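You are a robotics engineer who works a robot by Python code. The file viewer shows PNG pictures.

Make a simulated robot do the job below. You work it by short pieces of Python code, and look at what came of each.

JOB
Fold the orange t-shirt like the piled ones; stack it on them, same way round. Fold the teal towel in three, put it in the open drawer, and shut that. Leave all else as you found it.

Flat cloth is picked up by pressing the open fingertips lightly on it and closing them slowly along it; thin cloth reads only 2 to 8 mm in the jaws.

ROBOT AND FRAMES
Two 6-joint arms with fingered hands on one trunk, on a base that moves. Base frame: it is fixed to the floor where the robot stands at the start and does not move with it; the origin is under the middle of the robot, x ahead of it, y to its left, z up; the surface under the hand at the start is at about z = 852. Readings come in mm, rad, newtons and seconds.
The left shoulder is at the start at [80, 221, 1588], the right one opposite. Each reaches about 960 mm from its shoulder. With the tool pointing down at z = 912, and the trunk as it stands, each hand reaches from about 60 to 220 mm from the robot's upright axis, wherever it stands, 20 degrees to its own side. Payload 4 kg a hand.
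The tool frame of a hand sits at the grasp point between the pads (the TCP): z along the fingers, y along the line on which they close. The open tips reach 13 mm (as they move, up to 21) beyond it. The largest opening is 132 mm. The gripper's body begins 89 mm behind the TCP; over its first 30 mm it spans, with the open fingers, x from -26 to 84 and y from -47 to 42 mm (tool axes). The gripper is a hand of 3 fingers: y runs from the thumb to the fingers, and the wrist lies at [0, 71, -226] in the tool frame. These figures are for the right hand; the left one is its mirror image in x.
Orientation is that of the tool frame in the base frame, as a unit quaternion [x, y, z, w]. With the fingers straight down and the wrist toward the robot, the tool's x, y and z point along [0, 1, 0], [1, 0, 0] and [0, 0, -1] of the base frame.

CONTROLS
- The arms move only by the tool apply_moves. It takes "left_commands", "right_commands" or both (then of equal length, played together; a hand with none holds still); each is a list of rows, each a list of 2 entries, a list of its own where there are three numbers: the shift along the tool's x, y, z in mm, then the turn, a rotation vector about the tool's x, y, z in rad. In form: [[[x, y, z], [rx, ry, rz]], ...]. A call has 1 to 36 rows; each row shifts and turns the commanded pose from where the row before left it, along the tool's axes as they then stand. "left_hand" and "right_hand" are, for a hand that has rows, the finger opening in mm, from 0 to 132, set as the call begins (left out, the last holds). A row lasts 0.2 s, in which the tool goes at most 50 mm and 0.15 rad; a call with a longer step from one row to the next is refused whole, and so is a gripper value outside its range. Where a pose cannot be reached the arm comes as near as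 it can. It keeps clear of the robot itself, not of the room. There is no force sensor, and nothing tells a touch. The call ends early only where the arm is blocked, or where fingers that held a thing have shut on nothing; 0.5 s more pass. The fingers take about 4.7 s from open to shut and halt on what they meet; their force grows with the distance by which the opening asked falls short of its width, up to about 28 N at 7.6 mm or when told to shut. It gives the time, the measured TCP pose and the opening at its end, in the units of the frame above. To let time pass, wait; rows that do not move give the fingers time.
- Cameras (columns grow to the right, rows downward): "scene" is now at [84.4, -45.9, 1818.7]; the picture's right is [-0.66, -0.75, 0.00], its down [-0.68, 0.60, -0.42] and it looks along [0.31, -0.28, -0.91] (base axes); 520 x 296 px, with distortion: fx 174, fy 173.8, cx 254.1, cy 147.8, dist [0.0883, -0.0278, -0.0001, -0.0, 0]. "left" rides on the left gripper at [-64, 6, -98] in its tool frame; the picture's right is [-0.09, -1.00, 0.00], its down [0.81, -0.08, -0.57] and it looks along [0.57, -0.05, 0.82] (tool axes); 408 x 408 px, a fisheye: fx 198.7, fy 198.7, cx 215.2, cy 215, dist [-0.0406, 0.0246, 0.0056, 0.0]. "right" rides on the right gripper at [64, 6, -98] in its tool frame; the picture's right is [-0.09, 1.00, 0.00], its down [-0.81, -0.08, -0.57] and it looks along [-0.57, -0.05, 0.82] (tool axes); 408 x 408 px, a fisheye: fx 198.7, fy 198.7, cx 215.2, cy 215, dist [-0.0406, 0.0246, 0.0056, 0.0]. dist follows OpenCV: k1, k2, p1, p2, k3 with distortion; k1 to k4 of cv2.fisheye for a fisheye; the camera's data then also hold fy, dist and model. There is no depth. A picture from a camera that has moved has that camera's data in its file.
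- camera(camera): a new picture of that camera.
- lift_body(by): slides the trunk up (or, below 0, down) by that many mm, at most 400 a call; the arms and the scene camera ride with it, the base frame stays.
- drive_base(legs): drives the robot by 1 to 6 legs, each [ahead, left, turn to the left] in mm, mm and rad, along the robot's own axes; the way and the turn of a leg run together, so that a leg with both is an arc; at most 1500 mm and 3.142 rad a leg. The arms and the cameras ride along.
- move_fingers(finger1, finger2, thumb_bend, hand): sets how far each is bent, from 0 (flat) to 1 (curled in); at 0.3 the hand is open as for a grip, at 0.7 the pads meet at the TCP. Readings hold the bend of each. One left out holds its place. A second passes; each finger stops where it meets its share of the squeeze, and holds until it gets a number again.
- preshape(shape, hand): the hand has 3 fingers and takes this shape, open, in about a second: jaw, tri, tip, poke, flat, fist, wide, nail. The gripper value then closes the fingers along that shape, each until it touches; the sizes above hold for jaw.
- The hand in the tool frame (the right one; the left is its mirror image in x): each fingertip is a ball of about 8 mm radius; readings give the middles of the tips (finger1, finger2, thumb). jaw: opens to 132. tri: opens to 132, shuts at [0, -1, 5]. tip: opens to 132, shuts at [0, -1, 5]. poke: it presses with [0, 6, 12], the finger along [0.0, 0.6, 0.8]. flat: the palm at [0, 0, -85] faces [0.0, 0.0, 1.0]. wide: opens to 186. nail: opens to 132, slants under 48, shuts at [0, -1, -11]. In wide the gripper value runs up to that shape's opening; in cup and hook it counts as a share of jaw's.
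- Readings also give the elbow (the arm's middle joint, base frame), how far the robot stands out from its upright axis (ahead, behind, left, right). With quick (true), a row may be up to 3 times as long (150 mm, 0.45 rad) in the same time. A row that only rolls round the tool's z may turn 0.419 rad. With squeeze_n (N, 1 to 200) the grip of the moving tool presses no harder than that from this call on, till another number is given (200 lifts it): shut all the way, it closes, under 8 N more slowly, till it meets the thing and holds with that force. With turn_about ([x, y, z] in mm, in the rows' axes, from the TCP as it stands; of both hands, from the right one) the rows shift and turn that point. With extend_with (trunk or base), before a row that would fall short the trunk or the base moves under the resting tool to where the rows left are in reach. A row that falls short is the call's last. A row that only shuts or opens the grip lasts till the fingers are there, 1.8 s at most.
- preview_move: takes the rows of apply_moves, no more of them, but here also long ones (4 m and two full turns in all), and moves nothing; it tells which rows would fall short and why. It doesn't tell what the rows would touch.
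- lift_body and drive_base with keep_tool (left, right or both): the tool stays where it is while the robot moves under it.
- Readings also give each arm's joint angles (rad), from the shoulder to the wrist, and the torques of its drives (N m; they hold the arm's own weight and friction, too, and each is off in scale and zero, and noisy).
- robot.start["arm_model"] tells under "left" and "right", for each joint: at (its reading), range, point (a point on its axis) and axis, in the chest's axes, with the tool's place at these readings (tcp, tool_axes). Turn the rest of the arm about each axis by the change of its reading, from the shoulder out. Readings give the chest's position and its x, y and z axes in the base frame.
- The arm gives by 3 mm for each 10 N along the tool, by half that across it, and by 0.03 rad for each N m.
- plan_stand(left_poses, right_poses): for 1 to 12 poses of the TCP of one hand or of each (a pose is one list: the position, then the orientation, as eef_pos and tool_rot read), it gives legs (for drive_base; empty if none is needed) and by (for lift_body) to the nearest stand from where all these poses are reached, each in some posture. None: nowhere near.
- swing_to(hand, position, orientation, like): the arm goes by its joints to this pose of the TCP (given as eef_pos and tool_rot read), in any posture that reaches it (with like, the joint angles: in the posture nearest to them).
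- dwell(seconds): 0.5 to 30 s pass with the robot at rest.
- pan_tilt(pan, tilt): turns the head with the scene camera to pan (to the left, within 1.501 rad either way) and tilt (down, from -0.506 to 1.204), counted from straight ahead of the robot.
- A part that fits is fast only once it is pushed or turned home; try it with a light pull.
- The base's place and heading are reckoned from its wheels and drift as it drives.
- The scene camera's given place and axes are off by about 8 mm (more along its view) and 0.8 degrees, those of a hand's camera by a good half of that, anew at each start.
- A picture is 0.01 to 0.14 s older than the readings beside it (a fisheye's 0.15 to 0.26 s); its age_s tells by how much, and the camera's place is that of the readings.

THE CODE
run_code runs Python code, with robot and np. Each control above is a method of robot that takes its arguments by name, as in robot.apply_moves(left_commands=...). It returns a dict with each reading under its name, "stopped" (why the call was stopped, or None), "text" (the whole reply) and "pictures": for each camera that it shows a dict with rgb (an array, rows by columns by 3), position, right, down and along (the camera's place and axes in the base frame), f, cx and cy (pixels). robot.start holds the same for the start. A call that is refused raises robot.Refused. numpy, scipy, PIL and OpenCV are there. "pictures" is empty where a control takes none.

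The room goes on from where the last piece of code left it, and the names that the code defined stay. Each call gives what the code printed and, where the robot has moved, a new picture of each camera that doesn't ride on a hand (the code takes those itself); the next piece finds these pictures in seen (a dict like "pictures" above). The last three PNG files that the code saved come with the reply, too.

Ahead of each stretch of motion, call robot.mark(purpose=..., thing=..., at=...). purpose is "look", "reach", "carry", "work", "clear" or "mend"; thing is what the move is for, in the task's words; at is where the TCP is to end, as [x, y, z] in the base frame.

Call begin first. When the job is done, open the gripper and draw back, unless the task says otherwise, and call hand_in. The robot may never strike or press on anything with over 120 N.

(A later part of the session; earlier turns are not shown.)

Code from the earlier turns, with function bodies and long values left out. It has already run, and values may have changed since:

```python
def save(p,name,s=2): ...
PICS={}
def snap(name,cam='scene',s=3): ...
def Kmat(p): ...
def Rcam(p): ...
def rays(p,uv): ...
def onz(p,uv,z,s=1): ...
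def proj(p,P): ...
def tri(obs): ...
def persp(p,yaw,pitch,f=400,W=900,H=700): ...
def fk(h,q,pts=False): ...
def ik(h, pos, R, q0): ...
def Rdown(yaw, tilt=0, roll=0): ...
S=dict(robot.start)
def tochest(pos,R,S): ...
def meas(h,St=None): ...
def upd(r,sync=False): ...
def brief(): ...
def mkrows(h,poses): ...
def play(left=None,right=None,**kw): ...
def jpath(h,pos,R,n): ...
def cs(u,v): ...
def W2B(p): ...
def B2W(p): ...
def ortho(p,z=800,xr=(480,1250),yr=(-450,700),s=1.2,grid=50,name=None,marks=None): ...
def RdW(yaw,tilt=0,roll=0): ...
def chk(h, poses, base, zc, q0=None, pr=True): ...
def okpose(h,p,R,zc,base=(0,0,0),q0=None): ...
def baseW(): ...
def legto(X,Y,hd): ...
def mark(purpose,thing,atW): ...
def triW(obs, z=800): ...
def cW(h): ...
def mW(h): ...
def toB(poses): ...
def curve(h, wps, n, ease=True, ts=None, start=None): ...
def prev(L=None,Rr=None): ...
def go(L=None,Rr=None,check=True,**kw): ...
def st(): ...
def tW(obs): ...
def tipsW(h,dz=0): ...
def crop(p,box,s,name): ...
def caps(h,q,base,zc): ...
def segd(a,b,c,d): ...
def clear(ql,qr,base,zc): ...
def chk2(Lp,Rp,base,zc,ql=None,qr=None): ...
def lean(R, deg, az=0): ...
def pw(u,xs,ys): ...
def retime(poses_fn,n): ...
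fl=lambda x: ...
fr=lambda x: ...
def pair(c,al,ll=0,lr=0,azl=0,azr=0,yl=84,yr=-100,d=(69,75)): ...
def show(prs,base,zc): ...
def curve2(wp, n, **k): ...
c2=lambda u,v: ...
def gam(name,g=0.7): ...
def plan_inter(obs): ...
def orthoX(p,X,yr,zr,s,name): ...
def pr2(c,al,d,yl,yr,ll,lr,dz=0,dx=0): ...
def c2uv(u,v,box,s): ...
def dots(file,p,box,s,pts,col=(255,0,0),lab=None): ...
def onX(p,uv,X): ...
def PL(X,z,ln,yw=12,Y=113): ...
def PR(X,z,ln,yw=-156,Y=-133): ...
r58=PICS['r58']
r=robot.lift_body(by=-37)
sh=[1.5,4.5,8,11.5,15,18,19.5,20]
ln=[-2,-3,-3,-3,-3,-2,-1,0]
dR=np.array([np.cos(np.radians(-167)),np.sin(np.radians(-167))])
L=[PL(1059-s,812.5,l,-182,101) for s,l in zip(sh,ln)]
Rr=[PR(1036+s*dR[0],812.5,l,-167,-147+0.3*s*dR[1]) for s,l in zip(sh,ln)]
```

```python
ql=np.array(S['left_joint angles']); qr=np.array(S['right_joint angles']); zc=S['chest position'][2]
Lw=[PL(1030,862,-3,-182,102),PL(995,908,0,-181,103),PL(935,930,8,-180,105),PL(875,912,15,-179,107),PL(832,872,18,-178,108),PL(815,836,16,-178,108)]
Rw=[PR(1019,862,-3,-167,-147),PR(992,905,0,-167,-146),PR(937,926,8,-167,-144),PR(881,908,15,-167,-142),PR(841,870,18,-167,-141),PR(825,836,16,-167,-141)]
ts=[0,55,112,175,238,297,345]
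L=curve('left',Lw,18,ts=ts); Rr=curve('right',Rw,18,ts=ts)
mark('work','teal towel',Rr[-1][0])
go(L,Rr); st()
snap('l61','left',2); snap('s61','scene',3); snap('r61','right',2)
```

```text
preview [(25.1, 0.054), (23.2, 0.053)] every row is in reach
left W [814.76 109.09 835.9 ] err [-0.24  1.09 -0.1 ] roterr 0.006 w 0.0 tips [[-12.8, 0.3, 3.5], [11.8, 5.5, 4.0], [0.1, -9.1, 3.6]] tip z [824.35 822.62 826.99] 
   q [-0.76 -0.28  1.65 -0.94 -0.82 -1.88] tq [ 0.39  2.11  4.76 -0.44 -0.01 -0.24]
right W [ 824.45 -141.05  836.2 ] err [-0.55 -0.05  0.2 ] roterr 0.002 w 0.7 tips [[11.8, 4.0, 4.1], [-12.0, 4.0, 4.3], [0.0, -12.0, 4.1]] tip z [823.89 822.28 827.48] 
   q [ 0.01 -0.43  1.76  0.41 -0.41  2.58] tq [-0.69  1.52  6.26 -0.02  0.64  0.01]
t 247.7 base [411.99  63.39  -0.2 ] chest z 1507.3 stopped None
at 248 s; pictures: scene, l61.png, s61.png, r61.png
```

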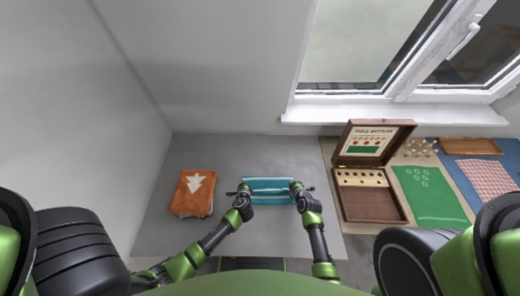

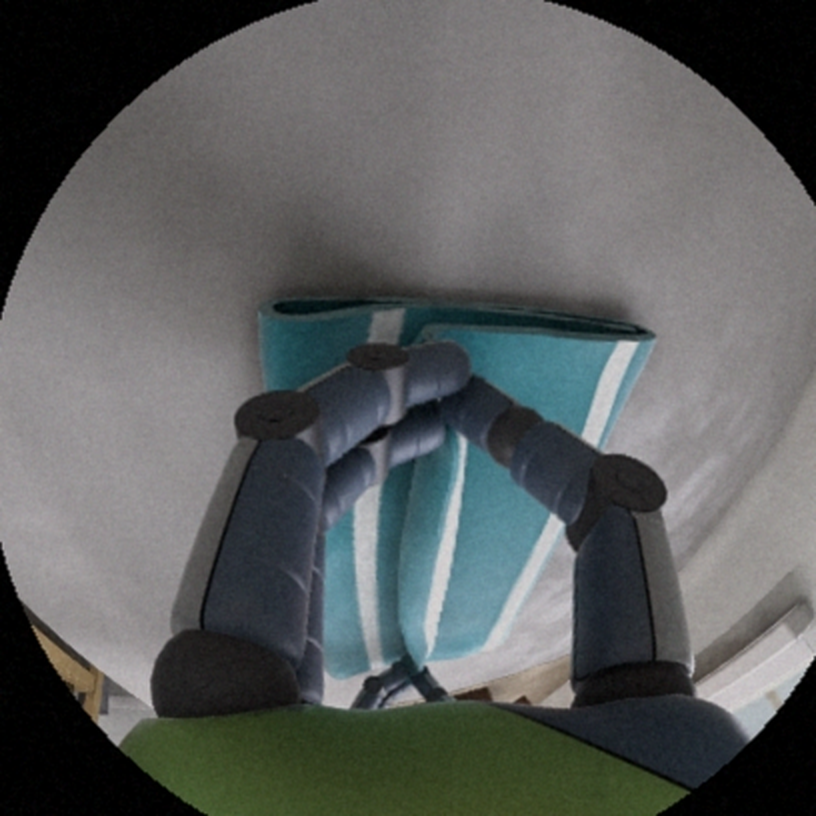

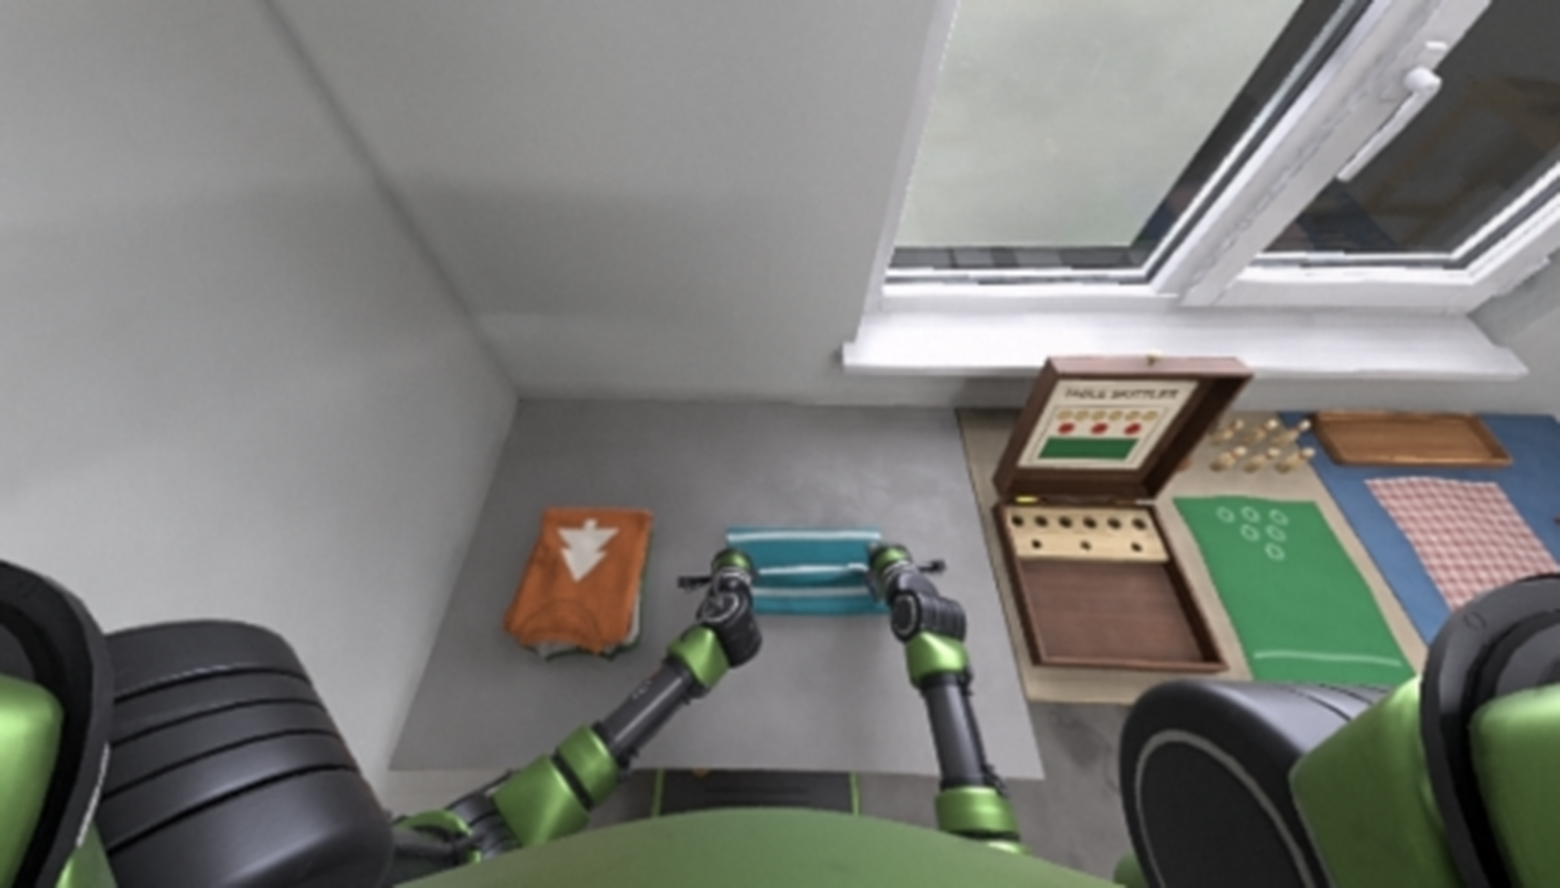

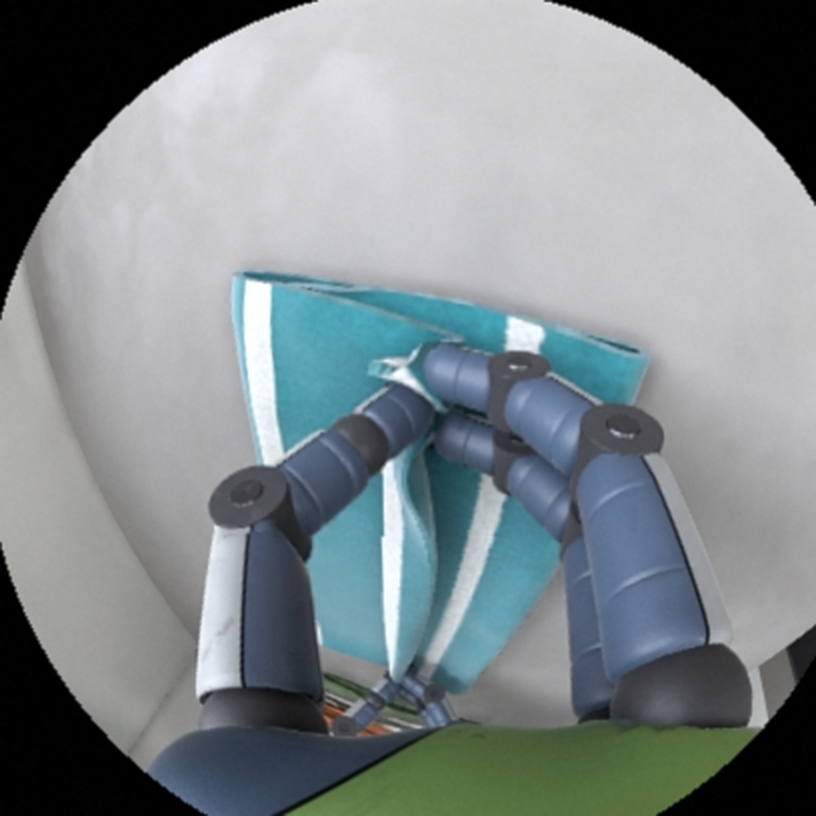

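```python
l61,r61,s61=PICS['l61'],PICS['r61'],PICS['s61']
ortho(s61,812,(720,980),(-220,180),2.5,50,'c1.png')
ortho(r61,812,(720,980),(-220,180),2.5,50,'c2.png',marks=list(tipsW('right')))
ortho(l61,812,(720,980),(-220,180),2.5,50,'c3.png',marks=list(tipsW('left')))
```

```text
at 248 s; pictures: c1.png, c2.png, c3.png
```

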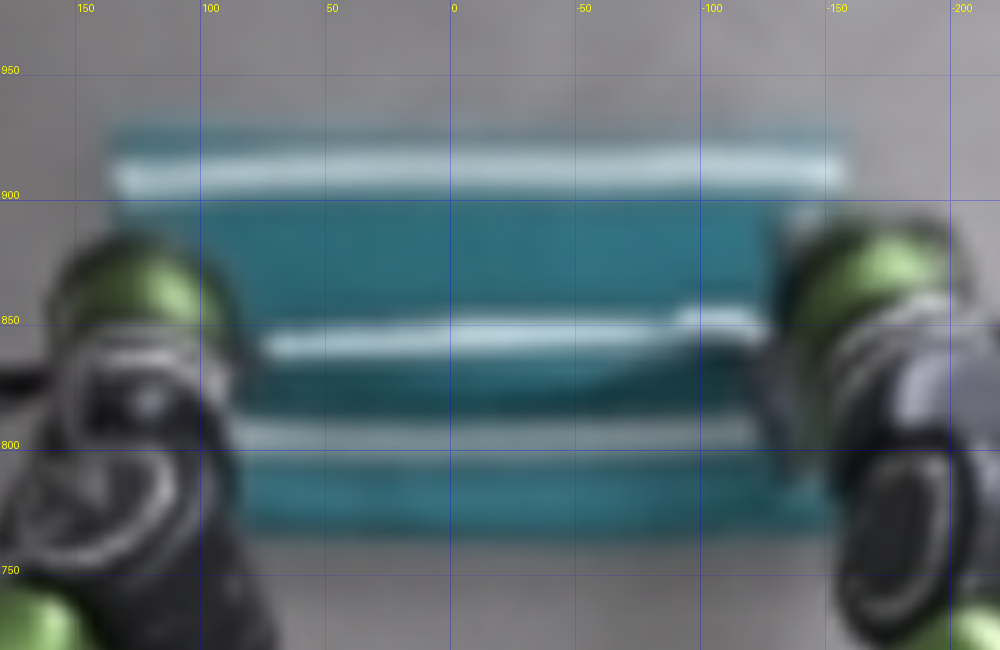

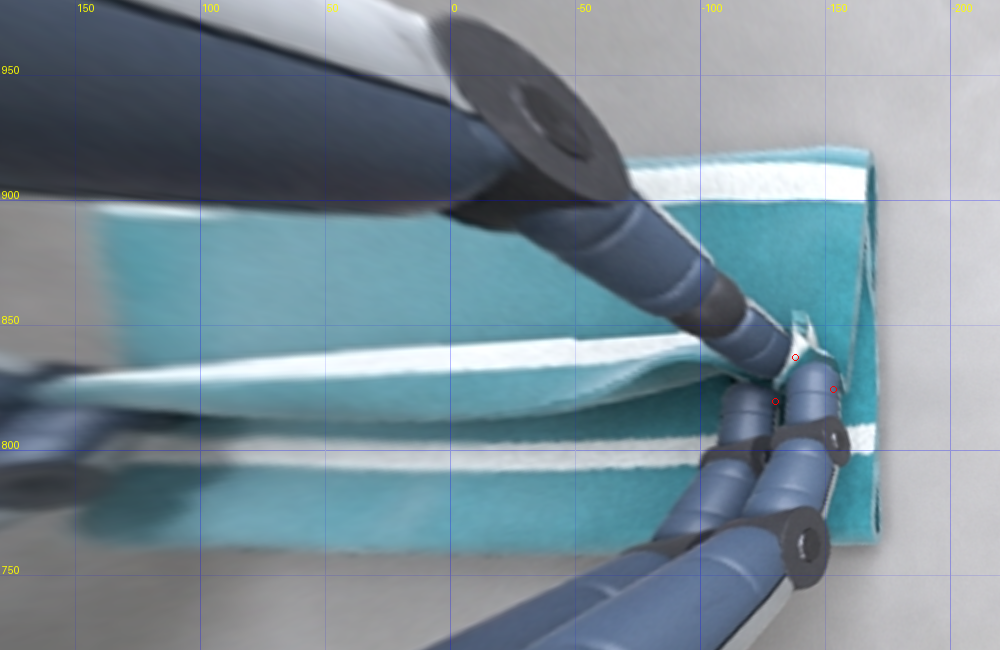

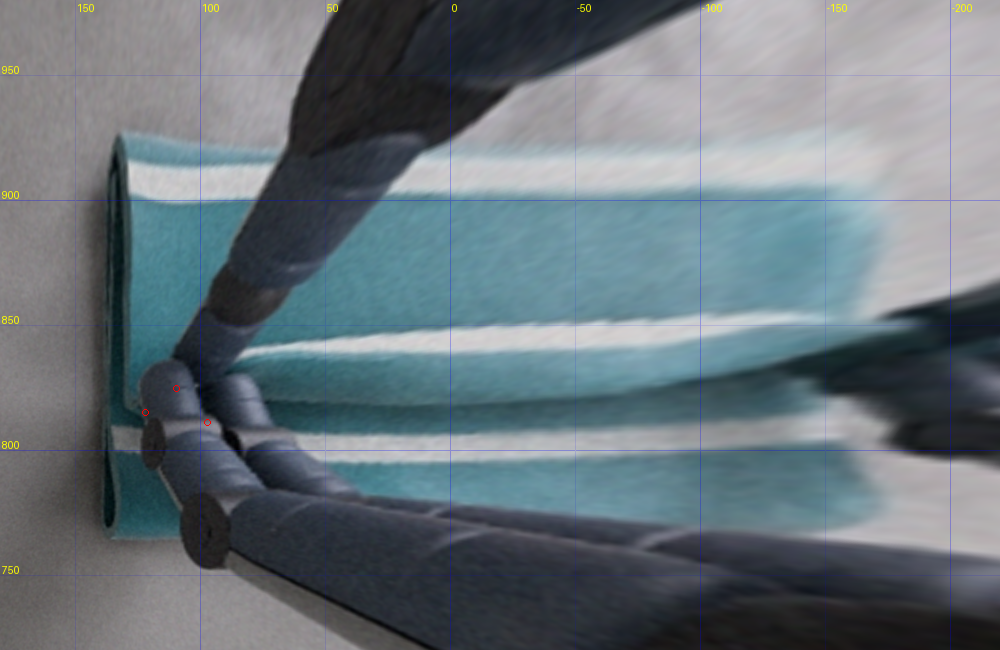

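```python
xs=[0,1,4,9,17,27,37,46,52]
ls=[14,11,8,5,2,0,0,0,1]
zs=[836,836,836,835.5,835,835,835.5,837,841]
L=[PL(815-x*0.93,z,l,-178,108-0.08*x) for x,z,l in zip(xs,zs,ls)]
Rr=[PR(825-x*1.08,z,l,-167,-141+0.03*x) for x,z,l in zip(xs,zs,ls)]
mark('work','teal towel',Rr[-1][0])
go(L,Rr,left_hand=34,right_hand=34); st()
snap('l62','left',2); snap('s62','scene',3); snap('r62','right',2)
```

```text
preview [(9.3, 0.052), (10.8, 0.052)] every row is in reach
left W [766.77 104.67 840.7 ] err [ 0.13  0.83 -0.3 ] roterr 0.007 w 36.0 tips [[-11.7, 24.7, 5.0], [12.8, 24.8, 4.9], [0.0, -25.5, 4.3]] tip z [827.12 827.36 828.93] 
   q [-0.74 -0.28  1.75 -0.58 -1.   -2.16] tq [ 0.01  2.96  5.89 -0.4   0.12 -0.23]
right W [ 767.85 -140.11  841.7 ] err [-0.99 -0.67  0.7 ] roterr 0.001 w 35.3 tips [[11.8, 25.6, 4.9], [-12.3, 24.7, 4.7], [0.3, -26.1, 4.1]] tip z [828.42 828.52 830.05] 
   q [ 0.   -0.45  1.88  0.23 -0.73  2.79] tq [-0.64  0.    6.97  0.11  0.53  0.01]
t 250.0 base [411.99  63.39  -0.2 ] chest z 1507.3 stopped None
at 250 s; pictures: scene, l62.png, s62.png, r62.png
```

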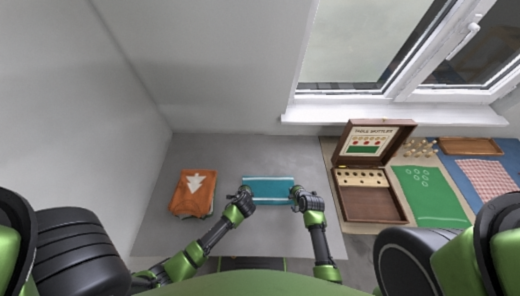

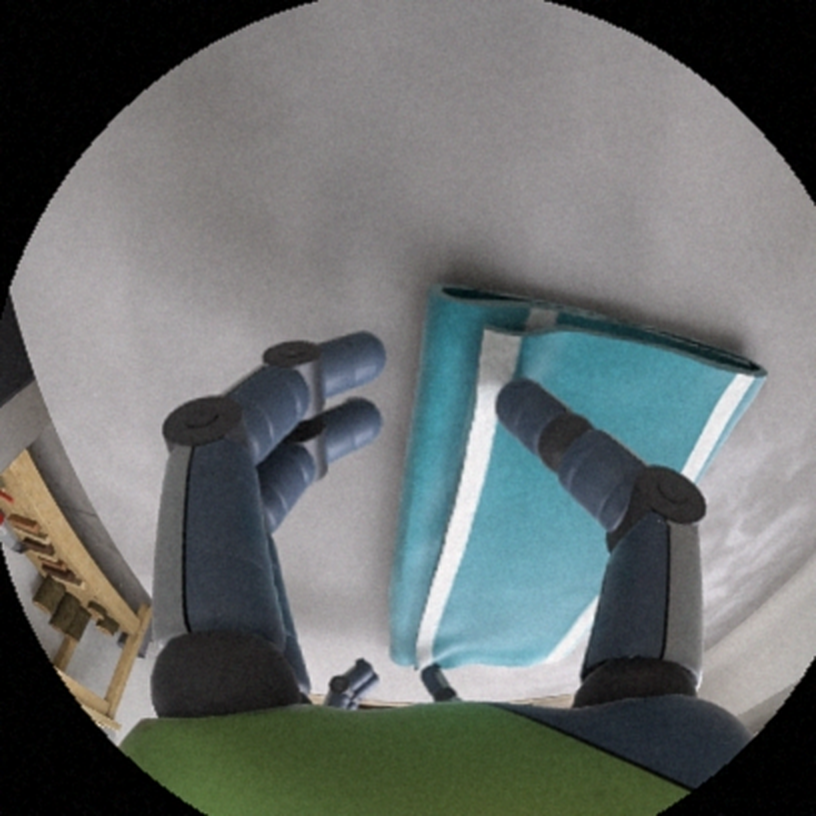

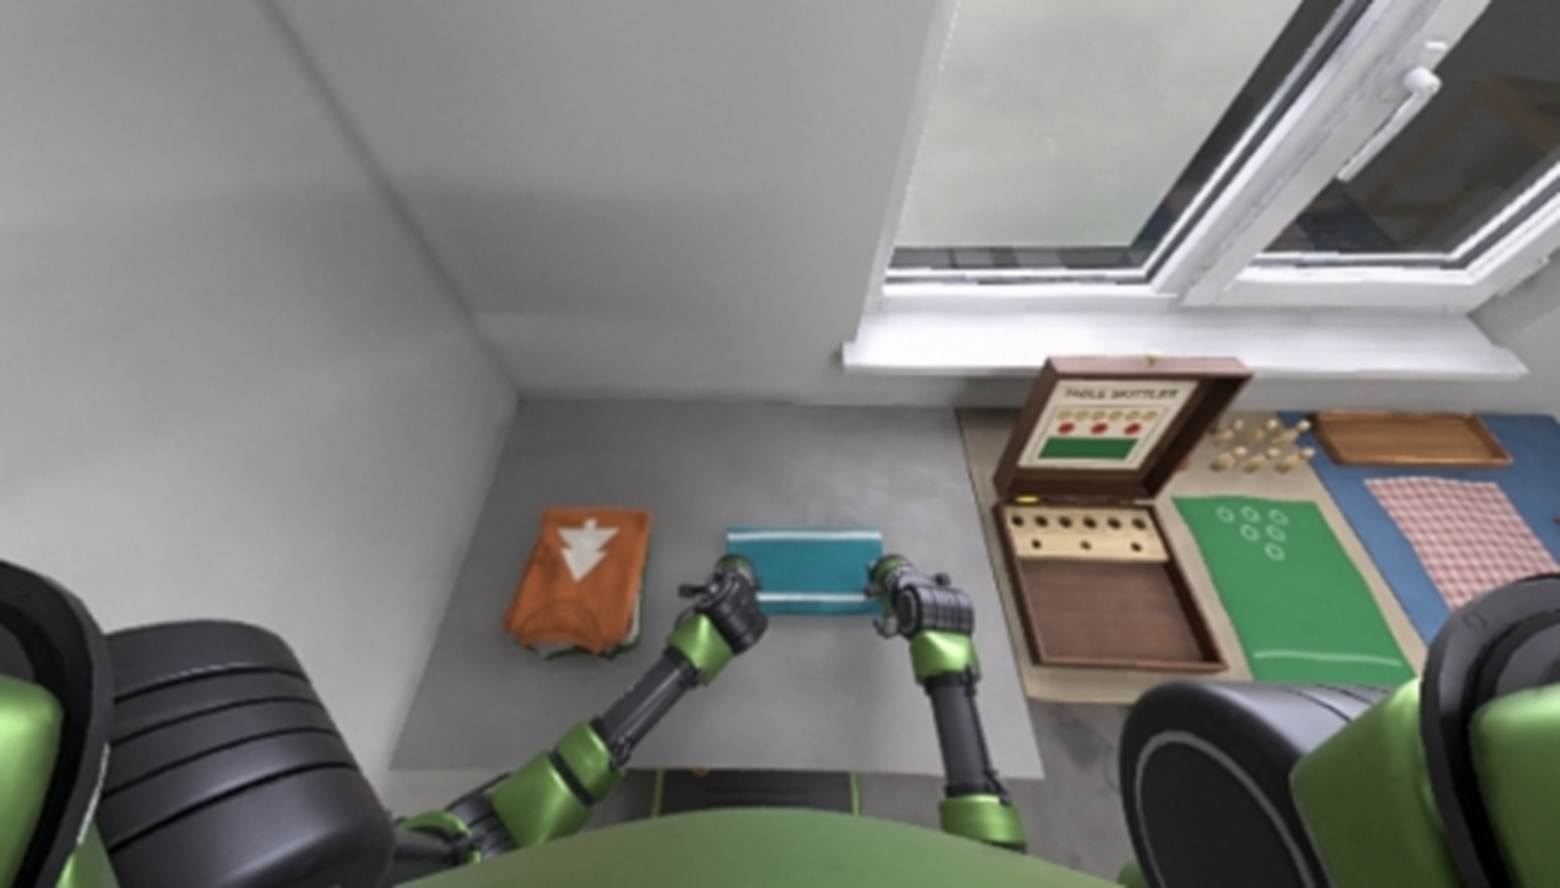

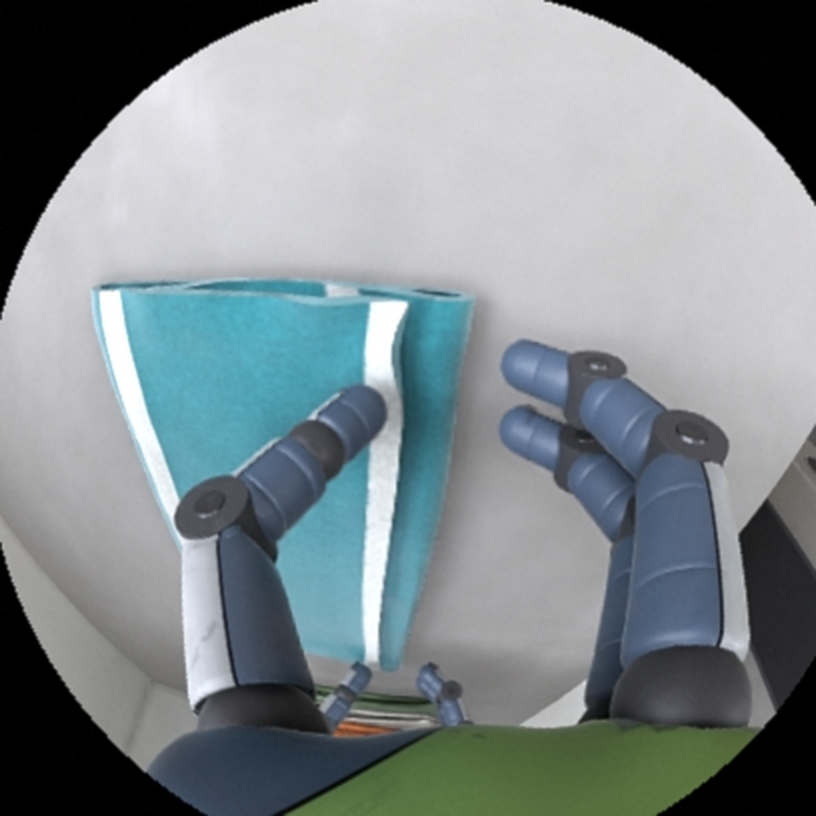

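```python
l62,r62,s62=PICS['l62'],PICS['r62'],PICS['s62']
ortho(r62,814,(720,980),(-220,180),2.5,50,'c2.png',marks=list(tipsW('right')))
ortho(l62,814,(720,980),(-220,180),2.5,50,'c3.png',marks=list(tipsW('left')))
save(PICS['s0'],'c1.png',3)
```

```text
at 250 s; pictures: c2.png, c3.png, c1.png
```

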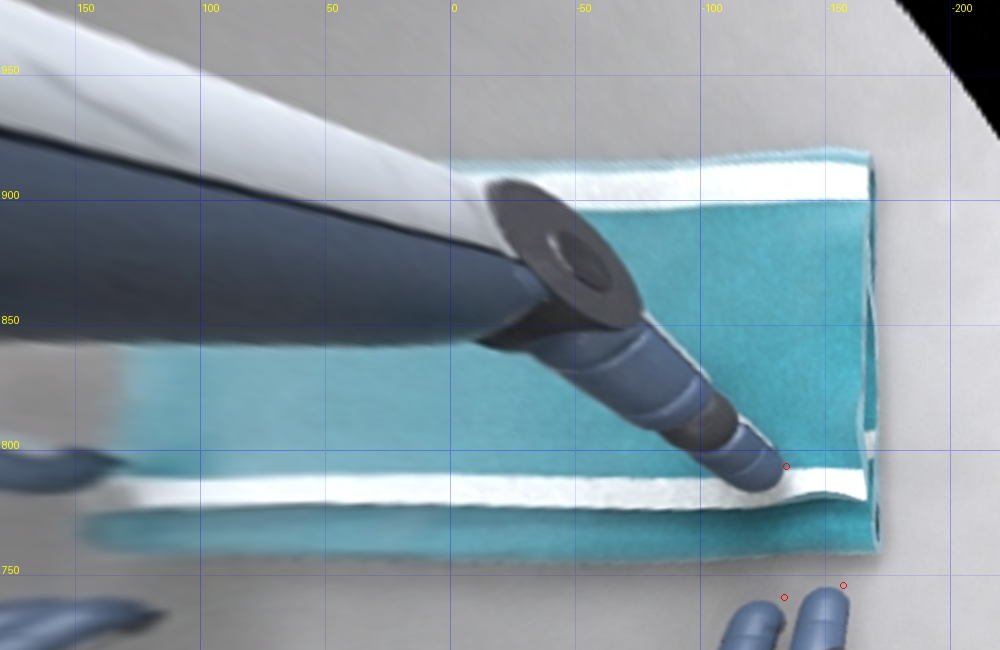

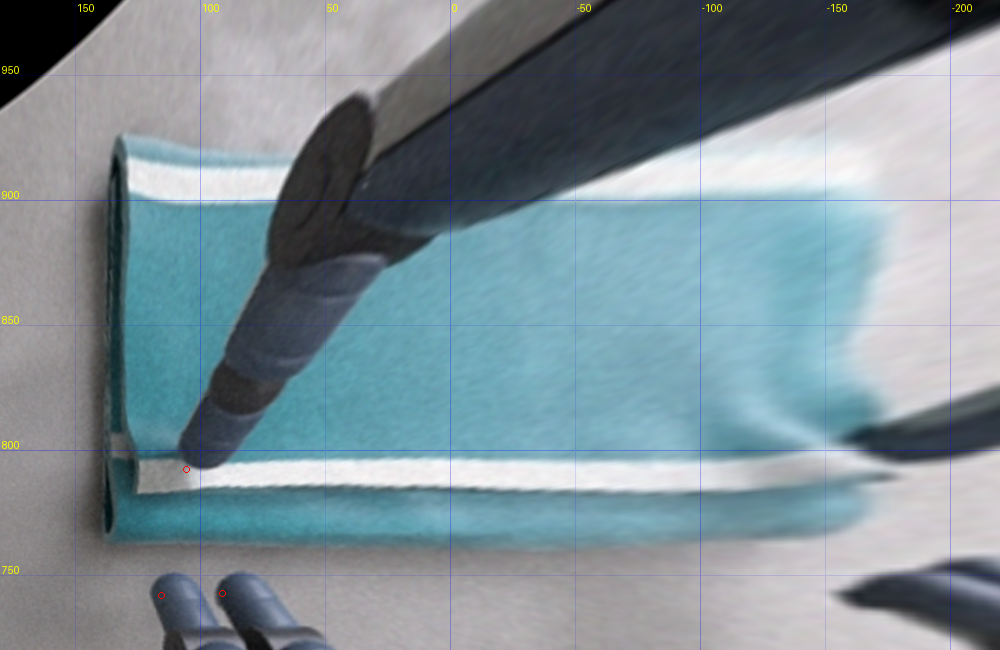

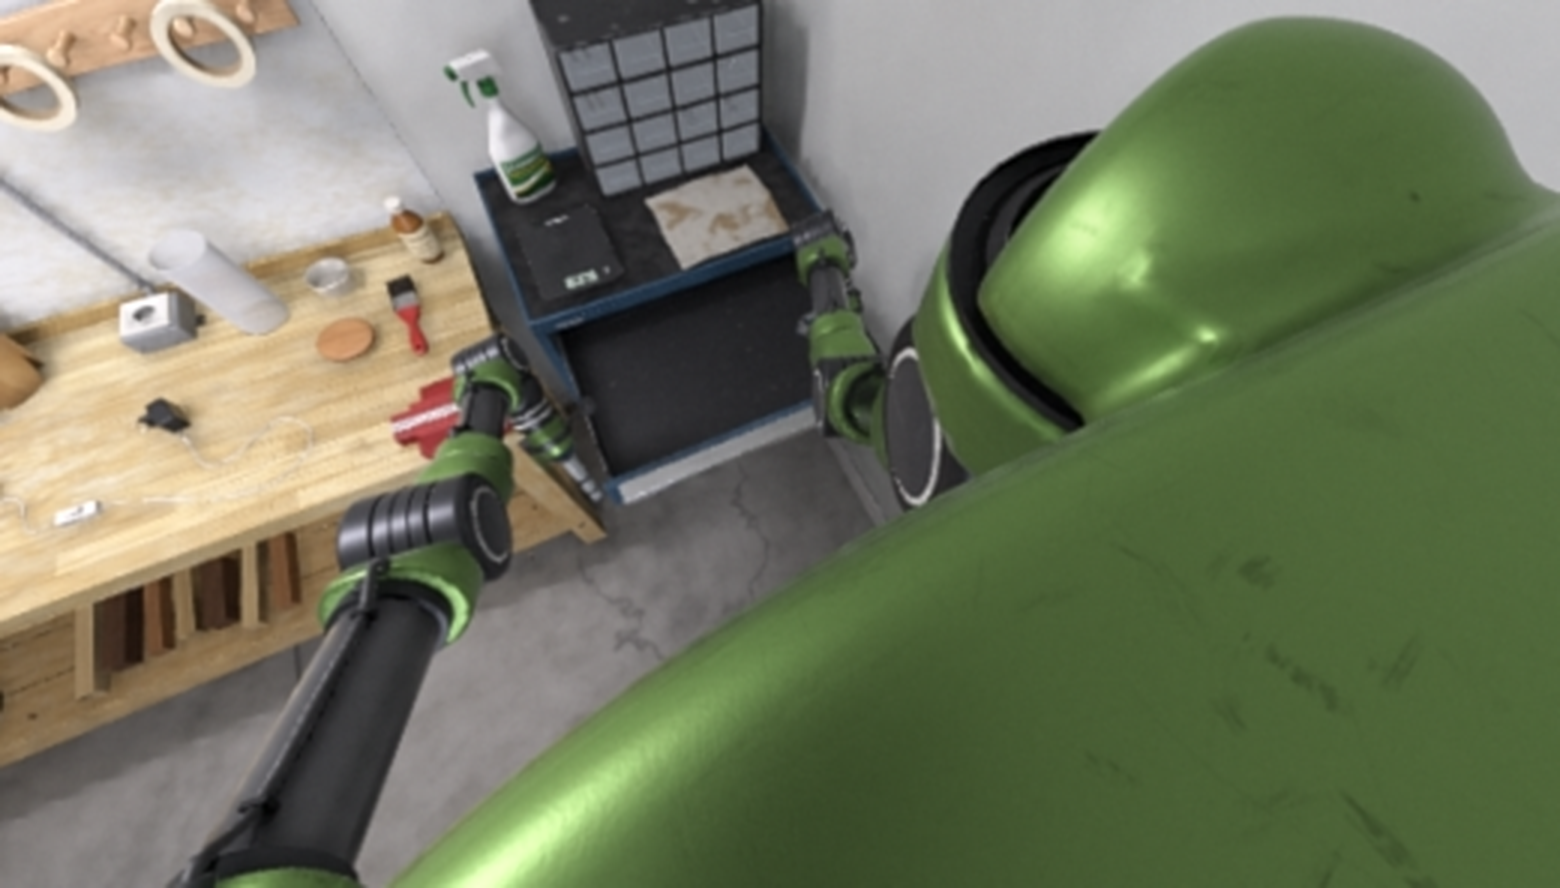

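```python
save(PICS['s3'],'c1.png',3); save(PICS['s1'],'c2.png',3); save(PICS['s2'],'c3.png',3)
for k in ('s0','s1','s2','s3'): print(k,np.round(PICS[k]['position']),np.round(PICS[k]['along'],2))
```

```text
s0 [  84.  -46. 1819.] [ 0.31 -0.28 -0.91]
s1 [  62.   90. 1863.] [ 0.22  0.79 -0.57]
s2 [  43. -104. 1878.] [ 0.06 -0.9  -0.44]
s3 [ 107.   -0. 1828.] [ 0.54 -0.   -0.84]
at 250 s; pictures: c1.png, c2.png, c3.png
```

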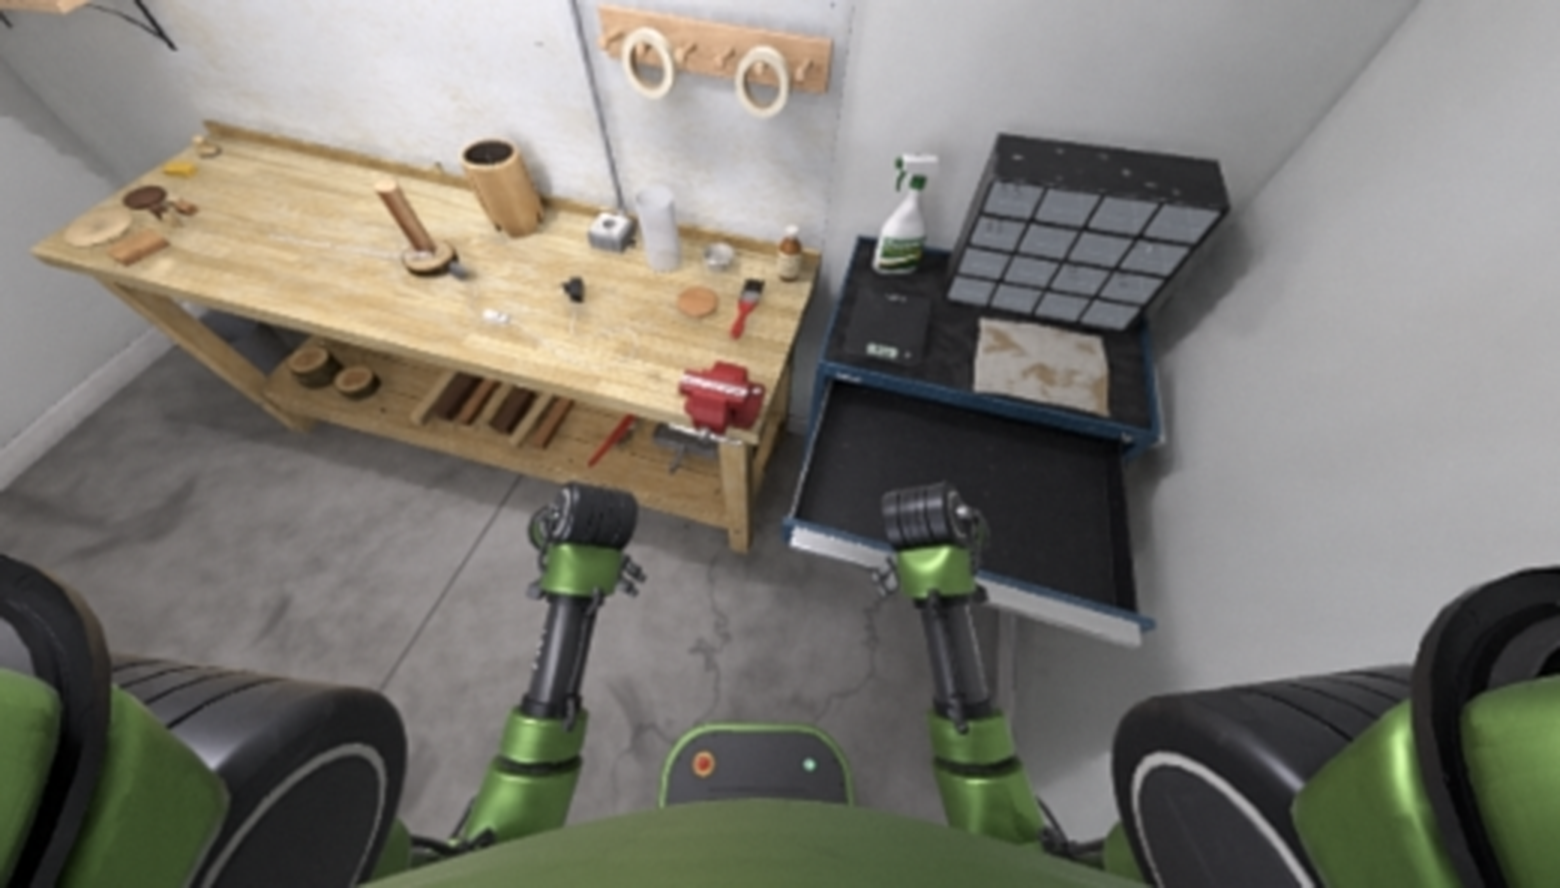

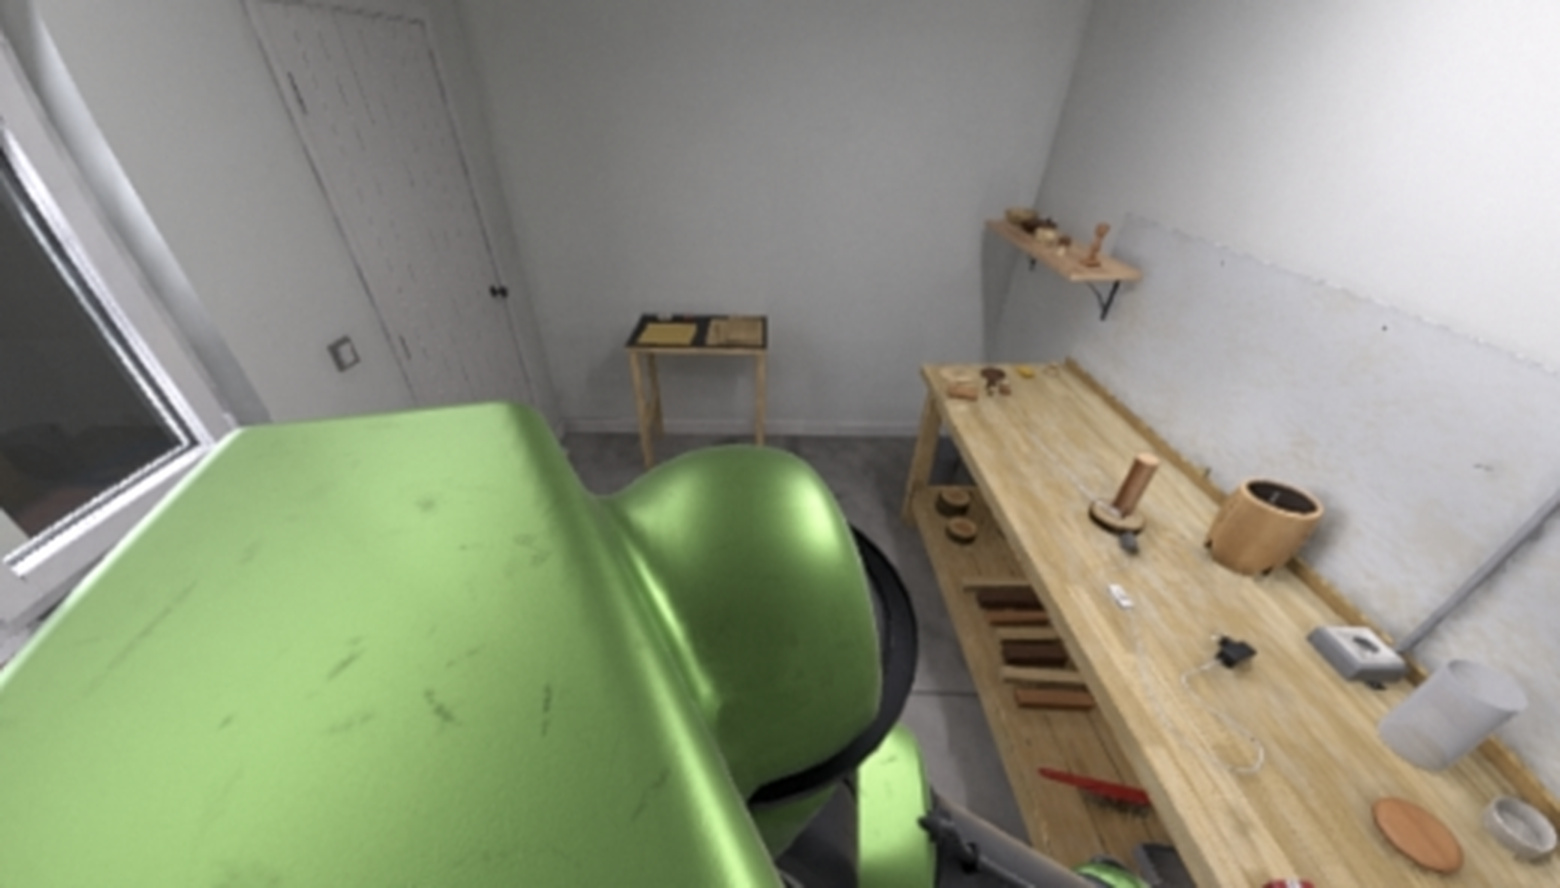

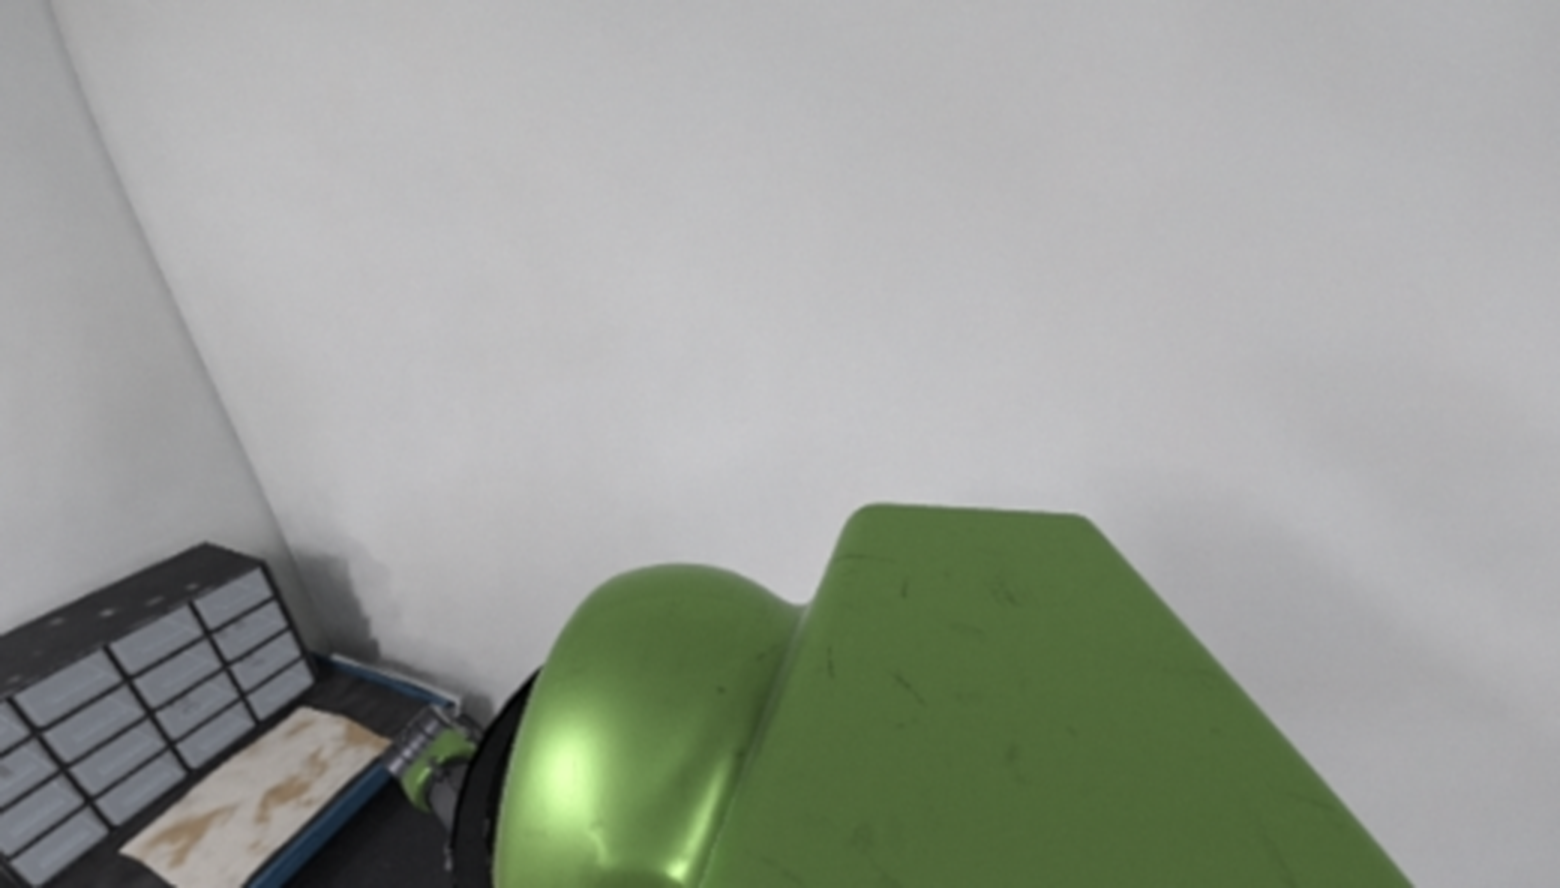

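```python
s3=PICS['s3']; s0=PICS['s0']
for nm,uv,z in (('front L',(785,520),930),('front R',(1154,622),930),('handle L',(791,544),935),('handle R',(1140,645),935),('cab L',(820,363),1000),('cab R',(1158,434),1000),('vise',(720,400),960),('bench corner',(755,437),890),('bench leg',(738,548),0),('wall base',(1005,700),0)):
    print(nm,np.round(B2W(onz(s3,uv,z,3)[0])))
print('cab L',tW([(s3,(820,363),3),(s0,(532,326),3)]))
print('front L',tW([(s3,(785,520),3),(s0,(607,482),3)]))
print(S['stands out'], S['trunk travel left (down, up)'])
ortho(s3,930,(-1100,-200),(-300,700),1,50,'c1.png')
```

```text
front L [-503. -115.  930.]
front R [-514.  502.  930.]
handle L [-458.  -92.  935.]
handle R [-467.  475.  935.]
cab L [-836. -138. 1000.]
cab R [-846.  494. 1000.]
vise [-710. -318.  960.]
bench corner [-688. -235.  890.]
bench leg [-758. -336.    0.]
wall base [-547.  611.    0.]
cab L (array([-980.11, -157.33,  842.79]), [4.3, 4.3])
front L (array([-562.06, -122.22,  813.91]), [8.2, 8.2])
[420.0, 290.0, 340.0, 300.0] [-760.0, 80.0]
at 250 s; pictures: c1.png
```

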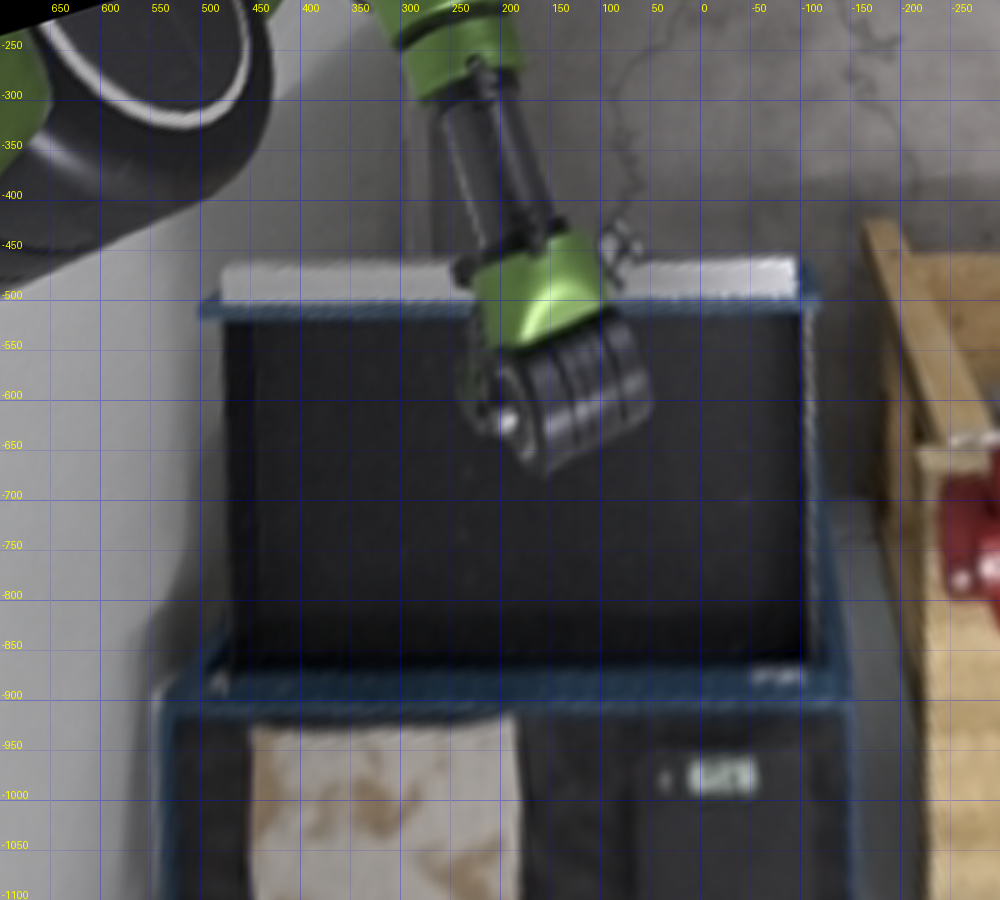

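```python
Lw=[PL(777,835,4,-180,102),PL(783,824,7,-180,100),PL(783,815.5,7,-180,100)]
Rw=[PR(774,835,4,-169,-138),PR(778,824,7,-170,-136),PR(778,815.5,7,-170,-136)]
L=curve('left',Lw,5,ts=[0,1,2,3]); Rr=curve('right',Rw,5,ts=[0,1,2,3])
mark('reach','teal towel',Rr[-1][0])
go(L,Rr,left_hand=47,right_hand=47); st()
snap('l63','left',2); snap('r63','right',2)
```

```text
preview [(10.0, 0.04), (9.4, 0.041)] every row is in reach
left W [782.34 101.18 817.6 ] err [-0.66  1.18  2.1 ] roterr 0.006 w 46.9 tips [[-11.9, 31.4, 4.4], [12.1, 31.1, 5.7], [-0.4, -31.9, 4.0]] tip z [801.31 799.97 809.67] 
   q [-0.77 -0.26  1.64 -0.74 -0.87 -2.02] tq [ 0.52  2.06  3.03  0.24  0.33 -0.07]
right W [ 777.25 -136.31  818.2 ] err [-0.75 -0.31  2.7 ] roterr 0.004 w 47.5 tips [[12.0, 30.7, 4.9], [-12.3, 30.8, 4.5], [-0.5, -32.3, 4.6]] tip z [801.9  801.68 809.56] 
   q [-0.04 -0.46  1.78  0.18 -0.51  2.87] tq [-0.87 -0.88  5.39  0.08  0.22  0.12]
t 251.6 base [411.86  63.45  -0.2 ] chest z 1507.6 stopped None
at 252 s; pictures: scene, l63.png, r63.png
```

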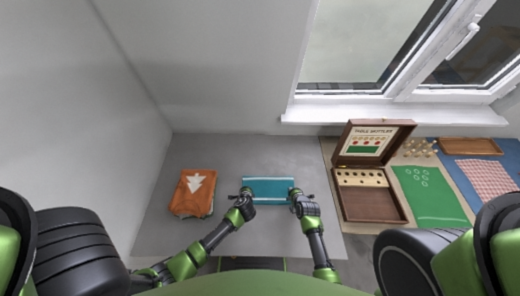

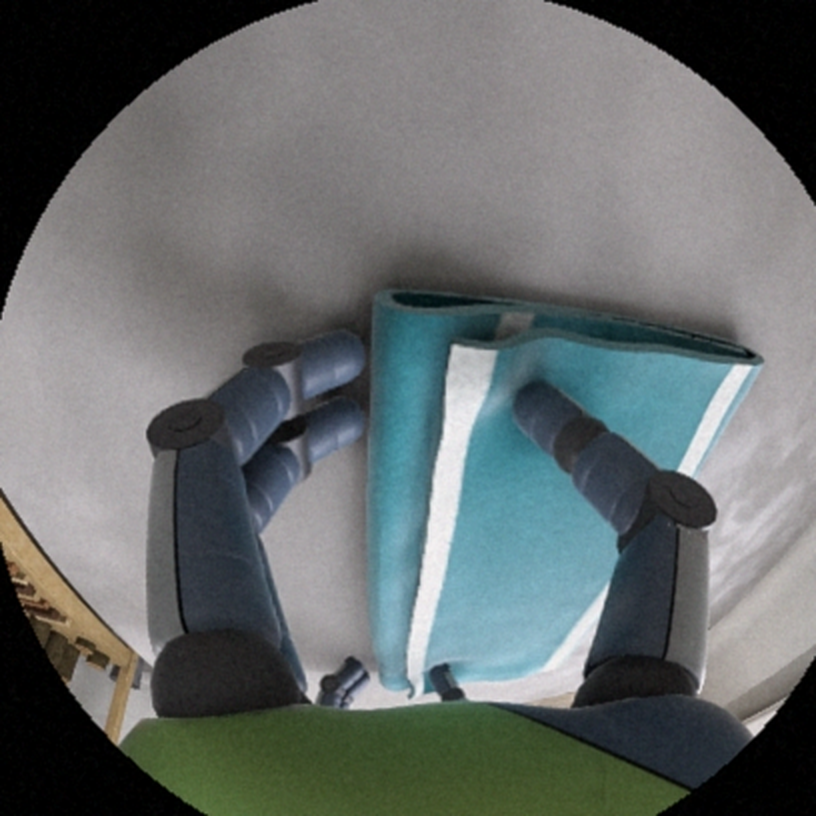

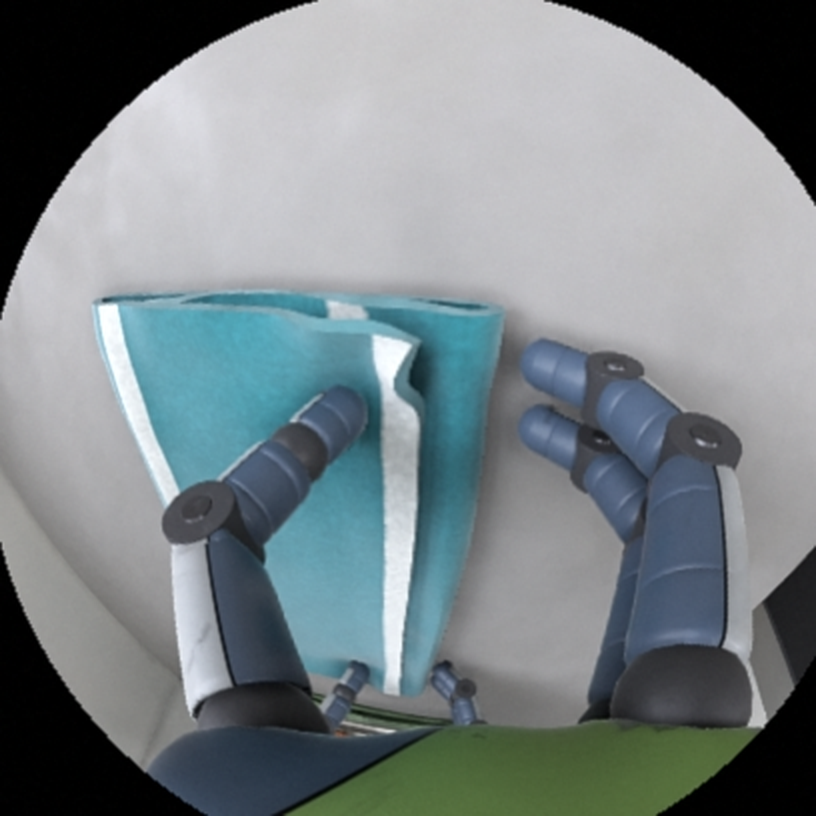

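```python
sh=[1.5,4.5,7.5,10.5,13,15.5,17,18]
ln=[7.5,8.5,9.5,11,12.5,14,15.5,16]
L=[PL(783+s,815.2,l,-180,100) for s,l in zip(sh,ln)]
Rr=[PR(778+s,815.2,l,-170,-136+0.15*s) for s,l in zip(sh,ln)]
mark('reach','teal towel',Rr[-1][0])
go(L,Rr,left_hand=0,right_hand=0); st()
snap('l64','left',2); snap('r64','right',2)
```

```text
preview [(3.0, 0.026), (3.0, 0.026)] every row is in reach
left W [800.35 100.25 817.1 ] err [-0.65  0.25  1.9 ] roterr 0.008 w 6.6 tips [[-11.8, 8.9, 5.4], [11.7, 11.0, 6.0], [0.3, -17.9, 4.7]] tip z [801.36 800.31 809.62] 
   q [-0.81 -0.27  1.59 -0.99 -0.8  -1.79] tq [ 0.6   1.4   3.58 -0.33 -0.04 -0.19]
right W [ 794.27 -133.78  817.6 ] err [-1.73 -0.48  2.4 ] roterr 0.003 w 5.5 tips [[11.5, 7.7, 7.0], [-11.5, 9.5, 6.5], [0.1, -18.0, 5.1]] tip z [801.31 800.25 809.58] 
   q [-0.05 -0.48  1.74  0.27 -0.29  2.78] tq [-1.11 -0.45  5.24 -0.12  0.56  0.05]
t 253.9 base [411.89  63.36  -0.2 ] chest z 1507.4 stopped None
at 255 s; pictures: scene, l64.png, r64.png
```

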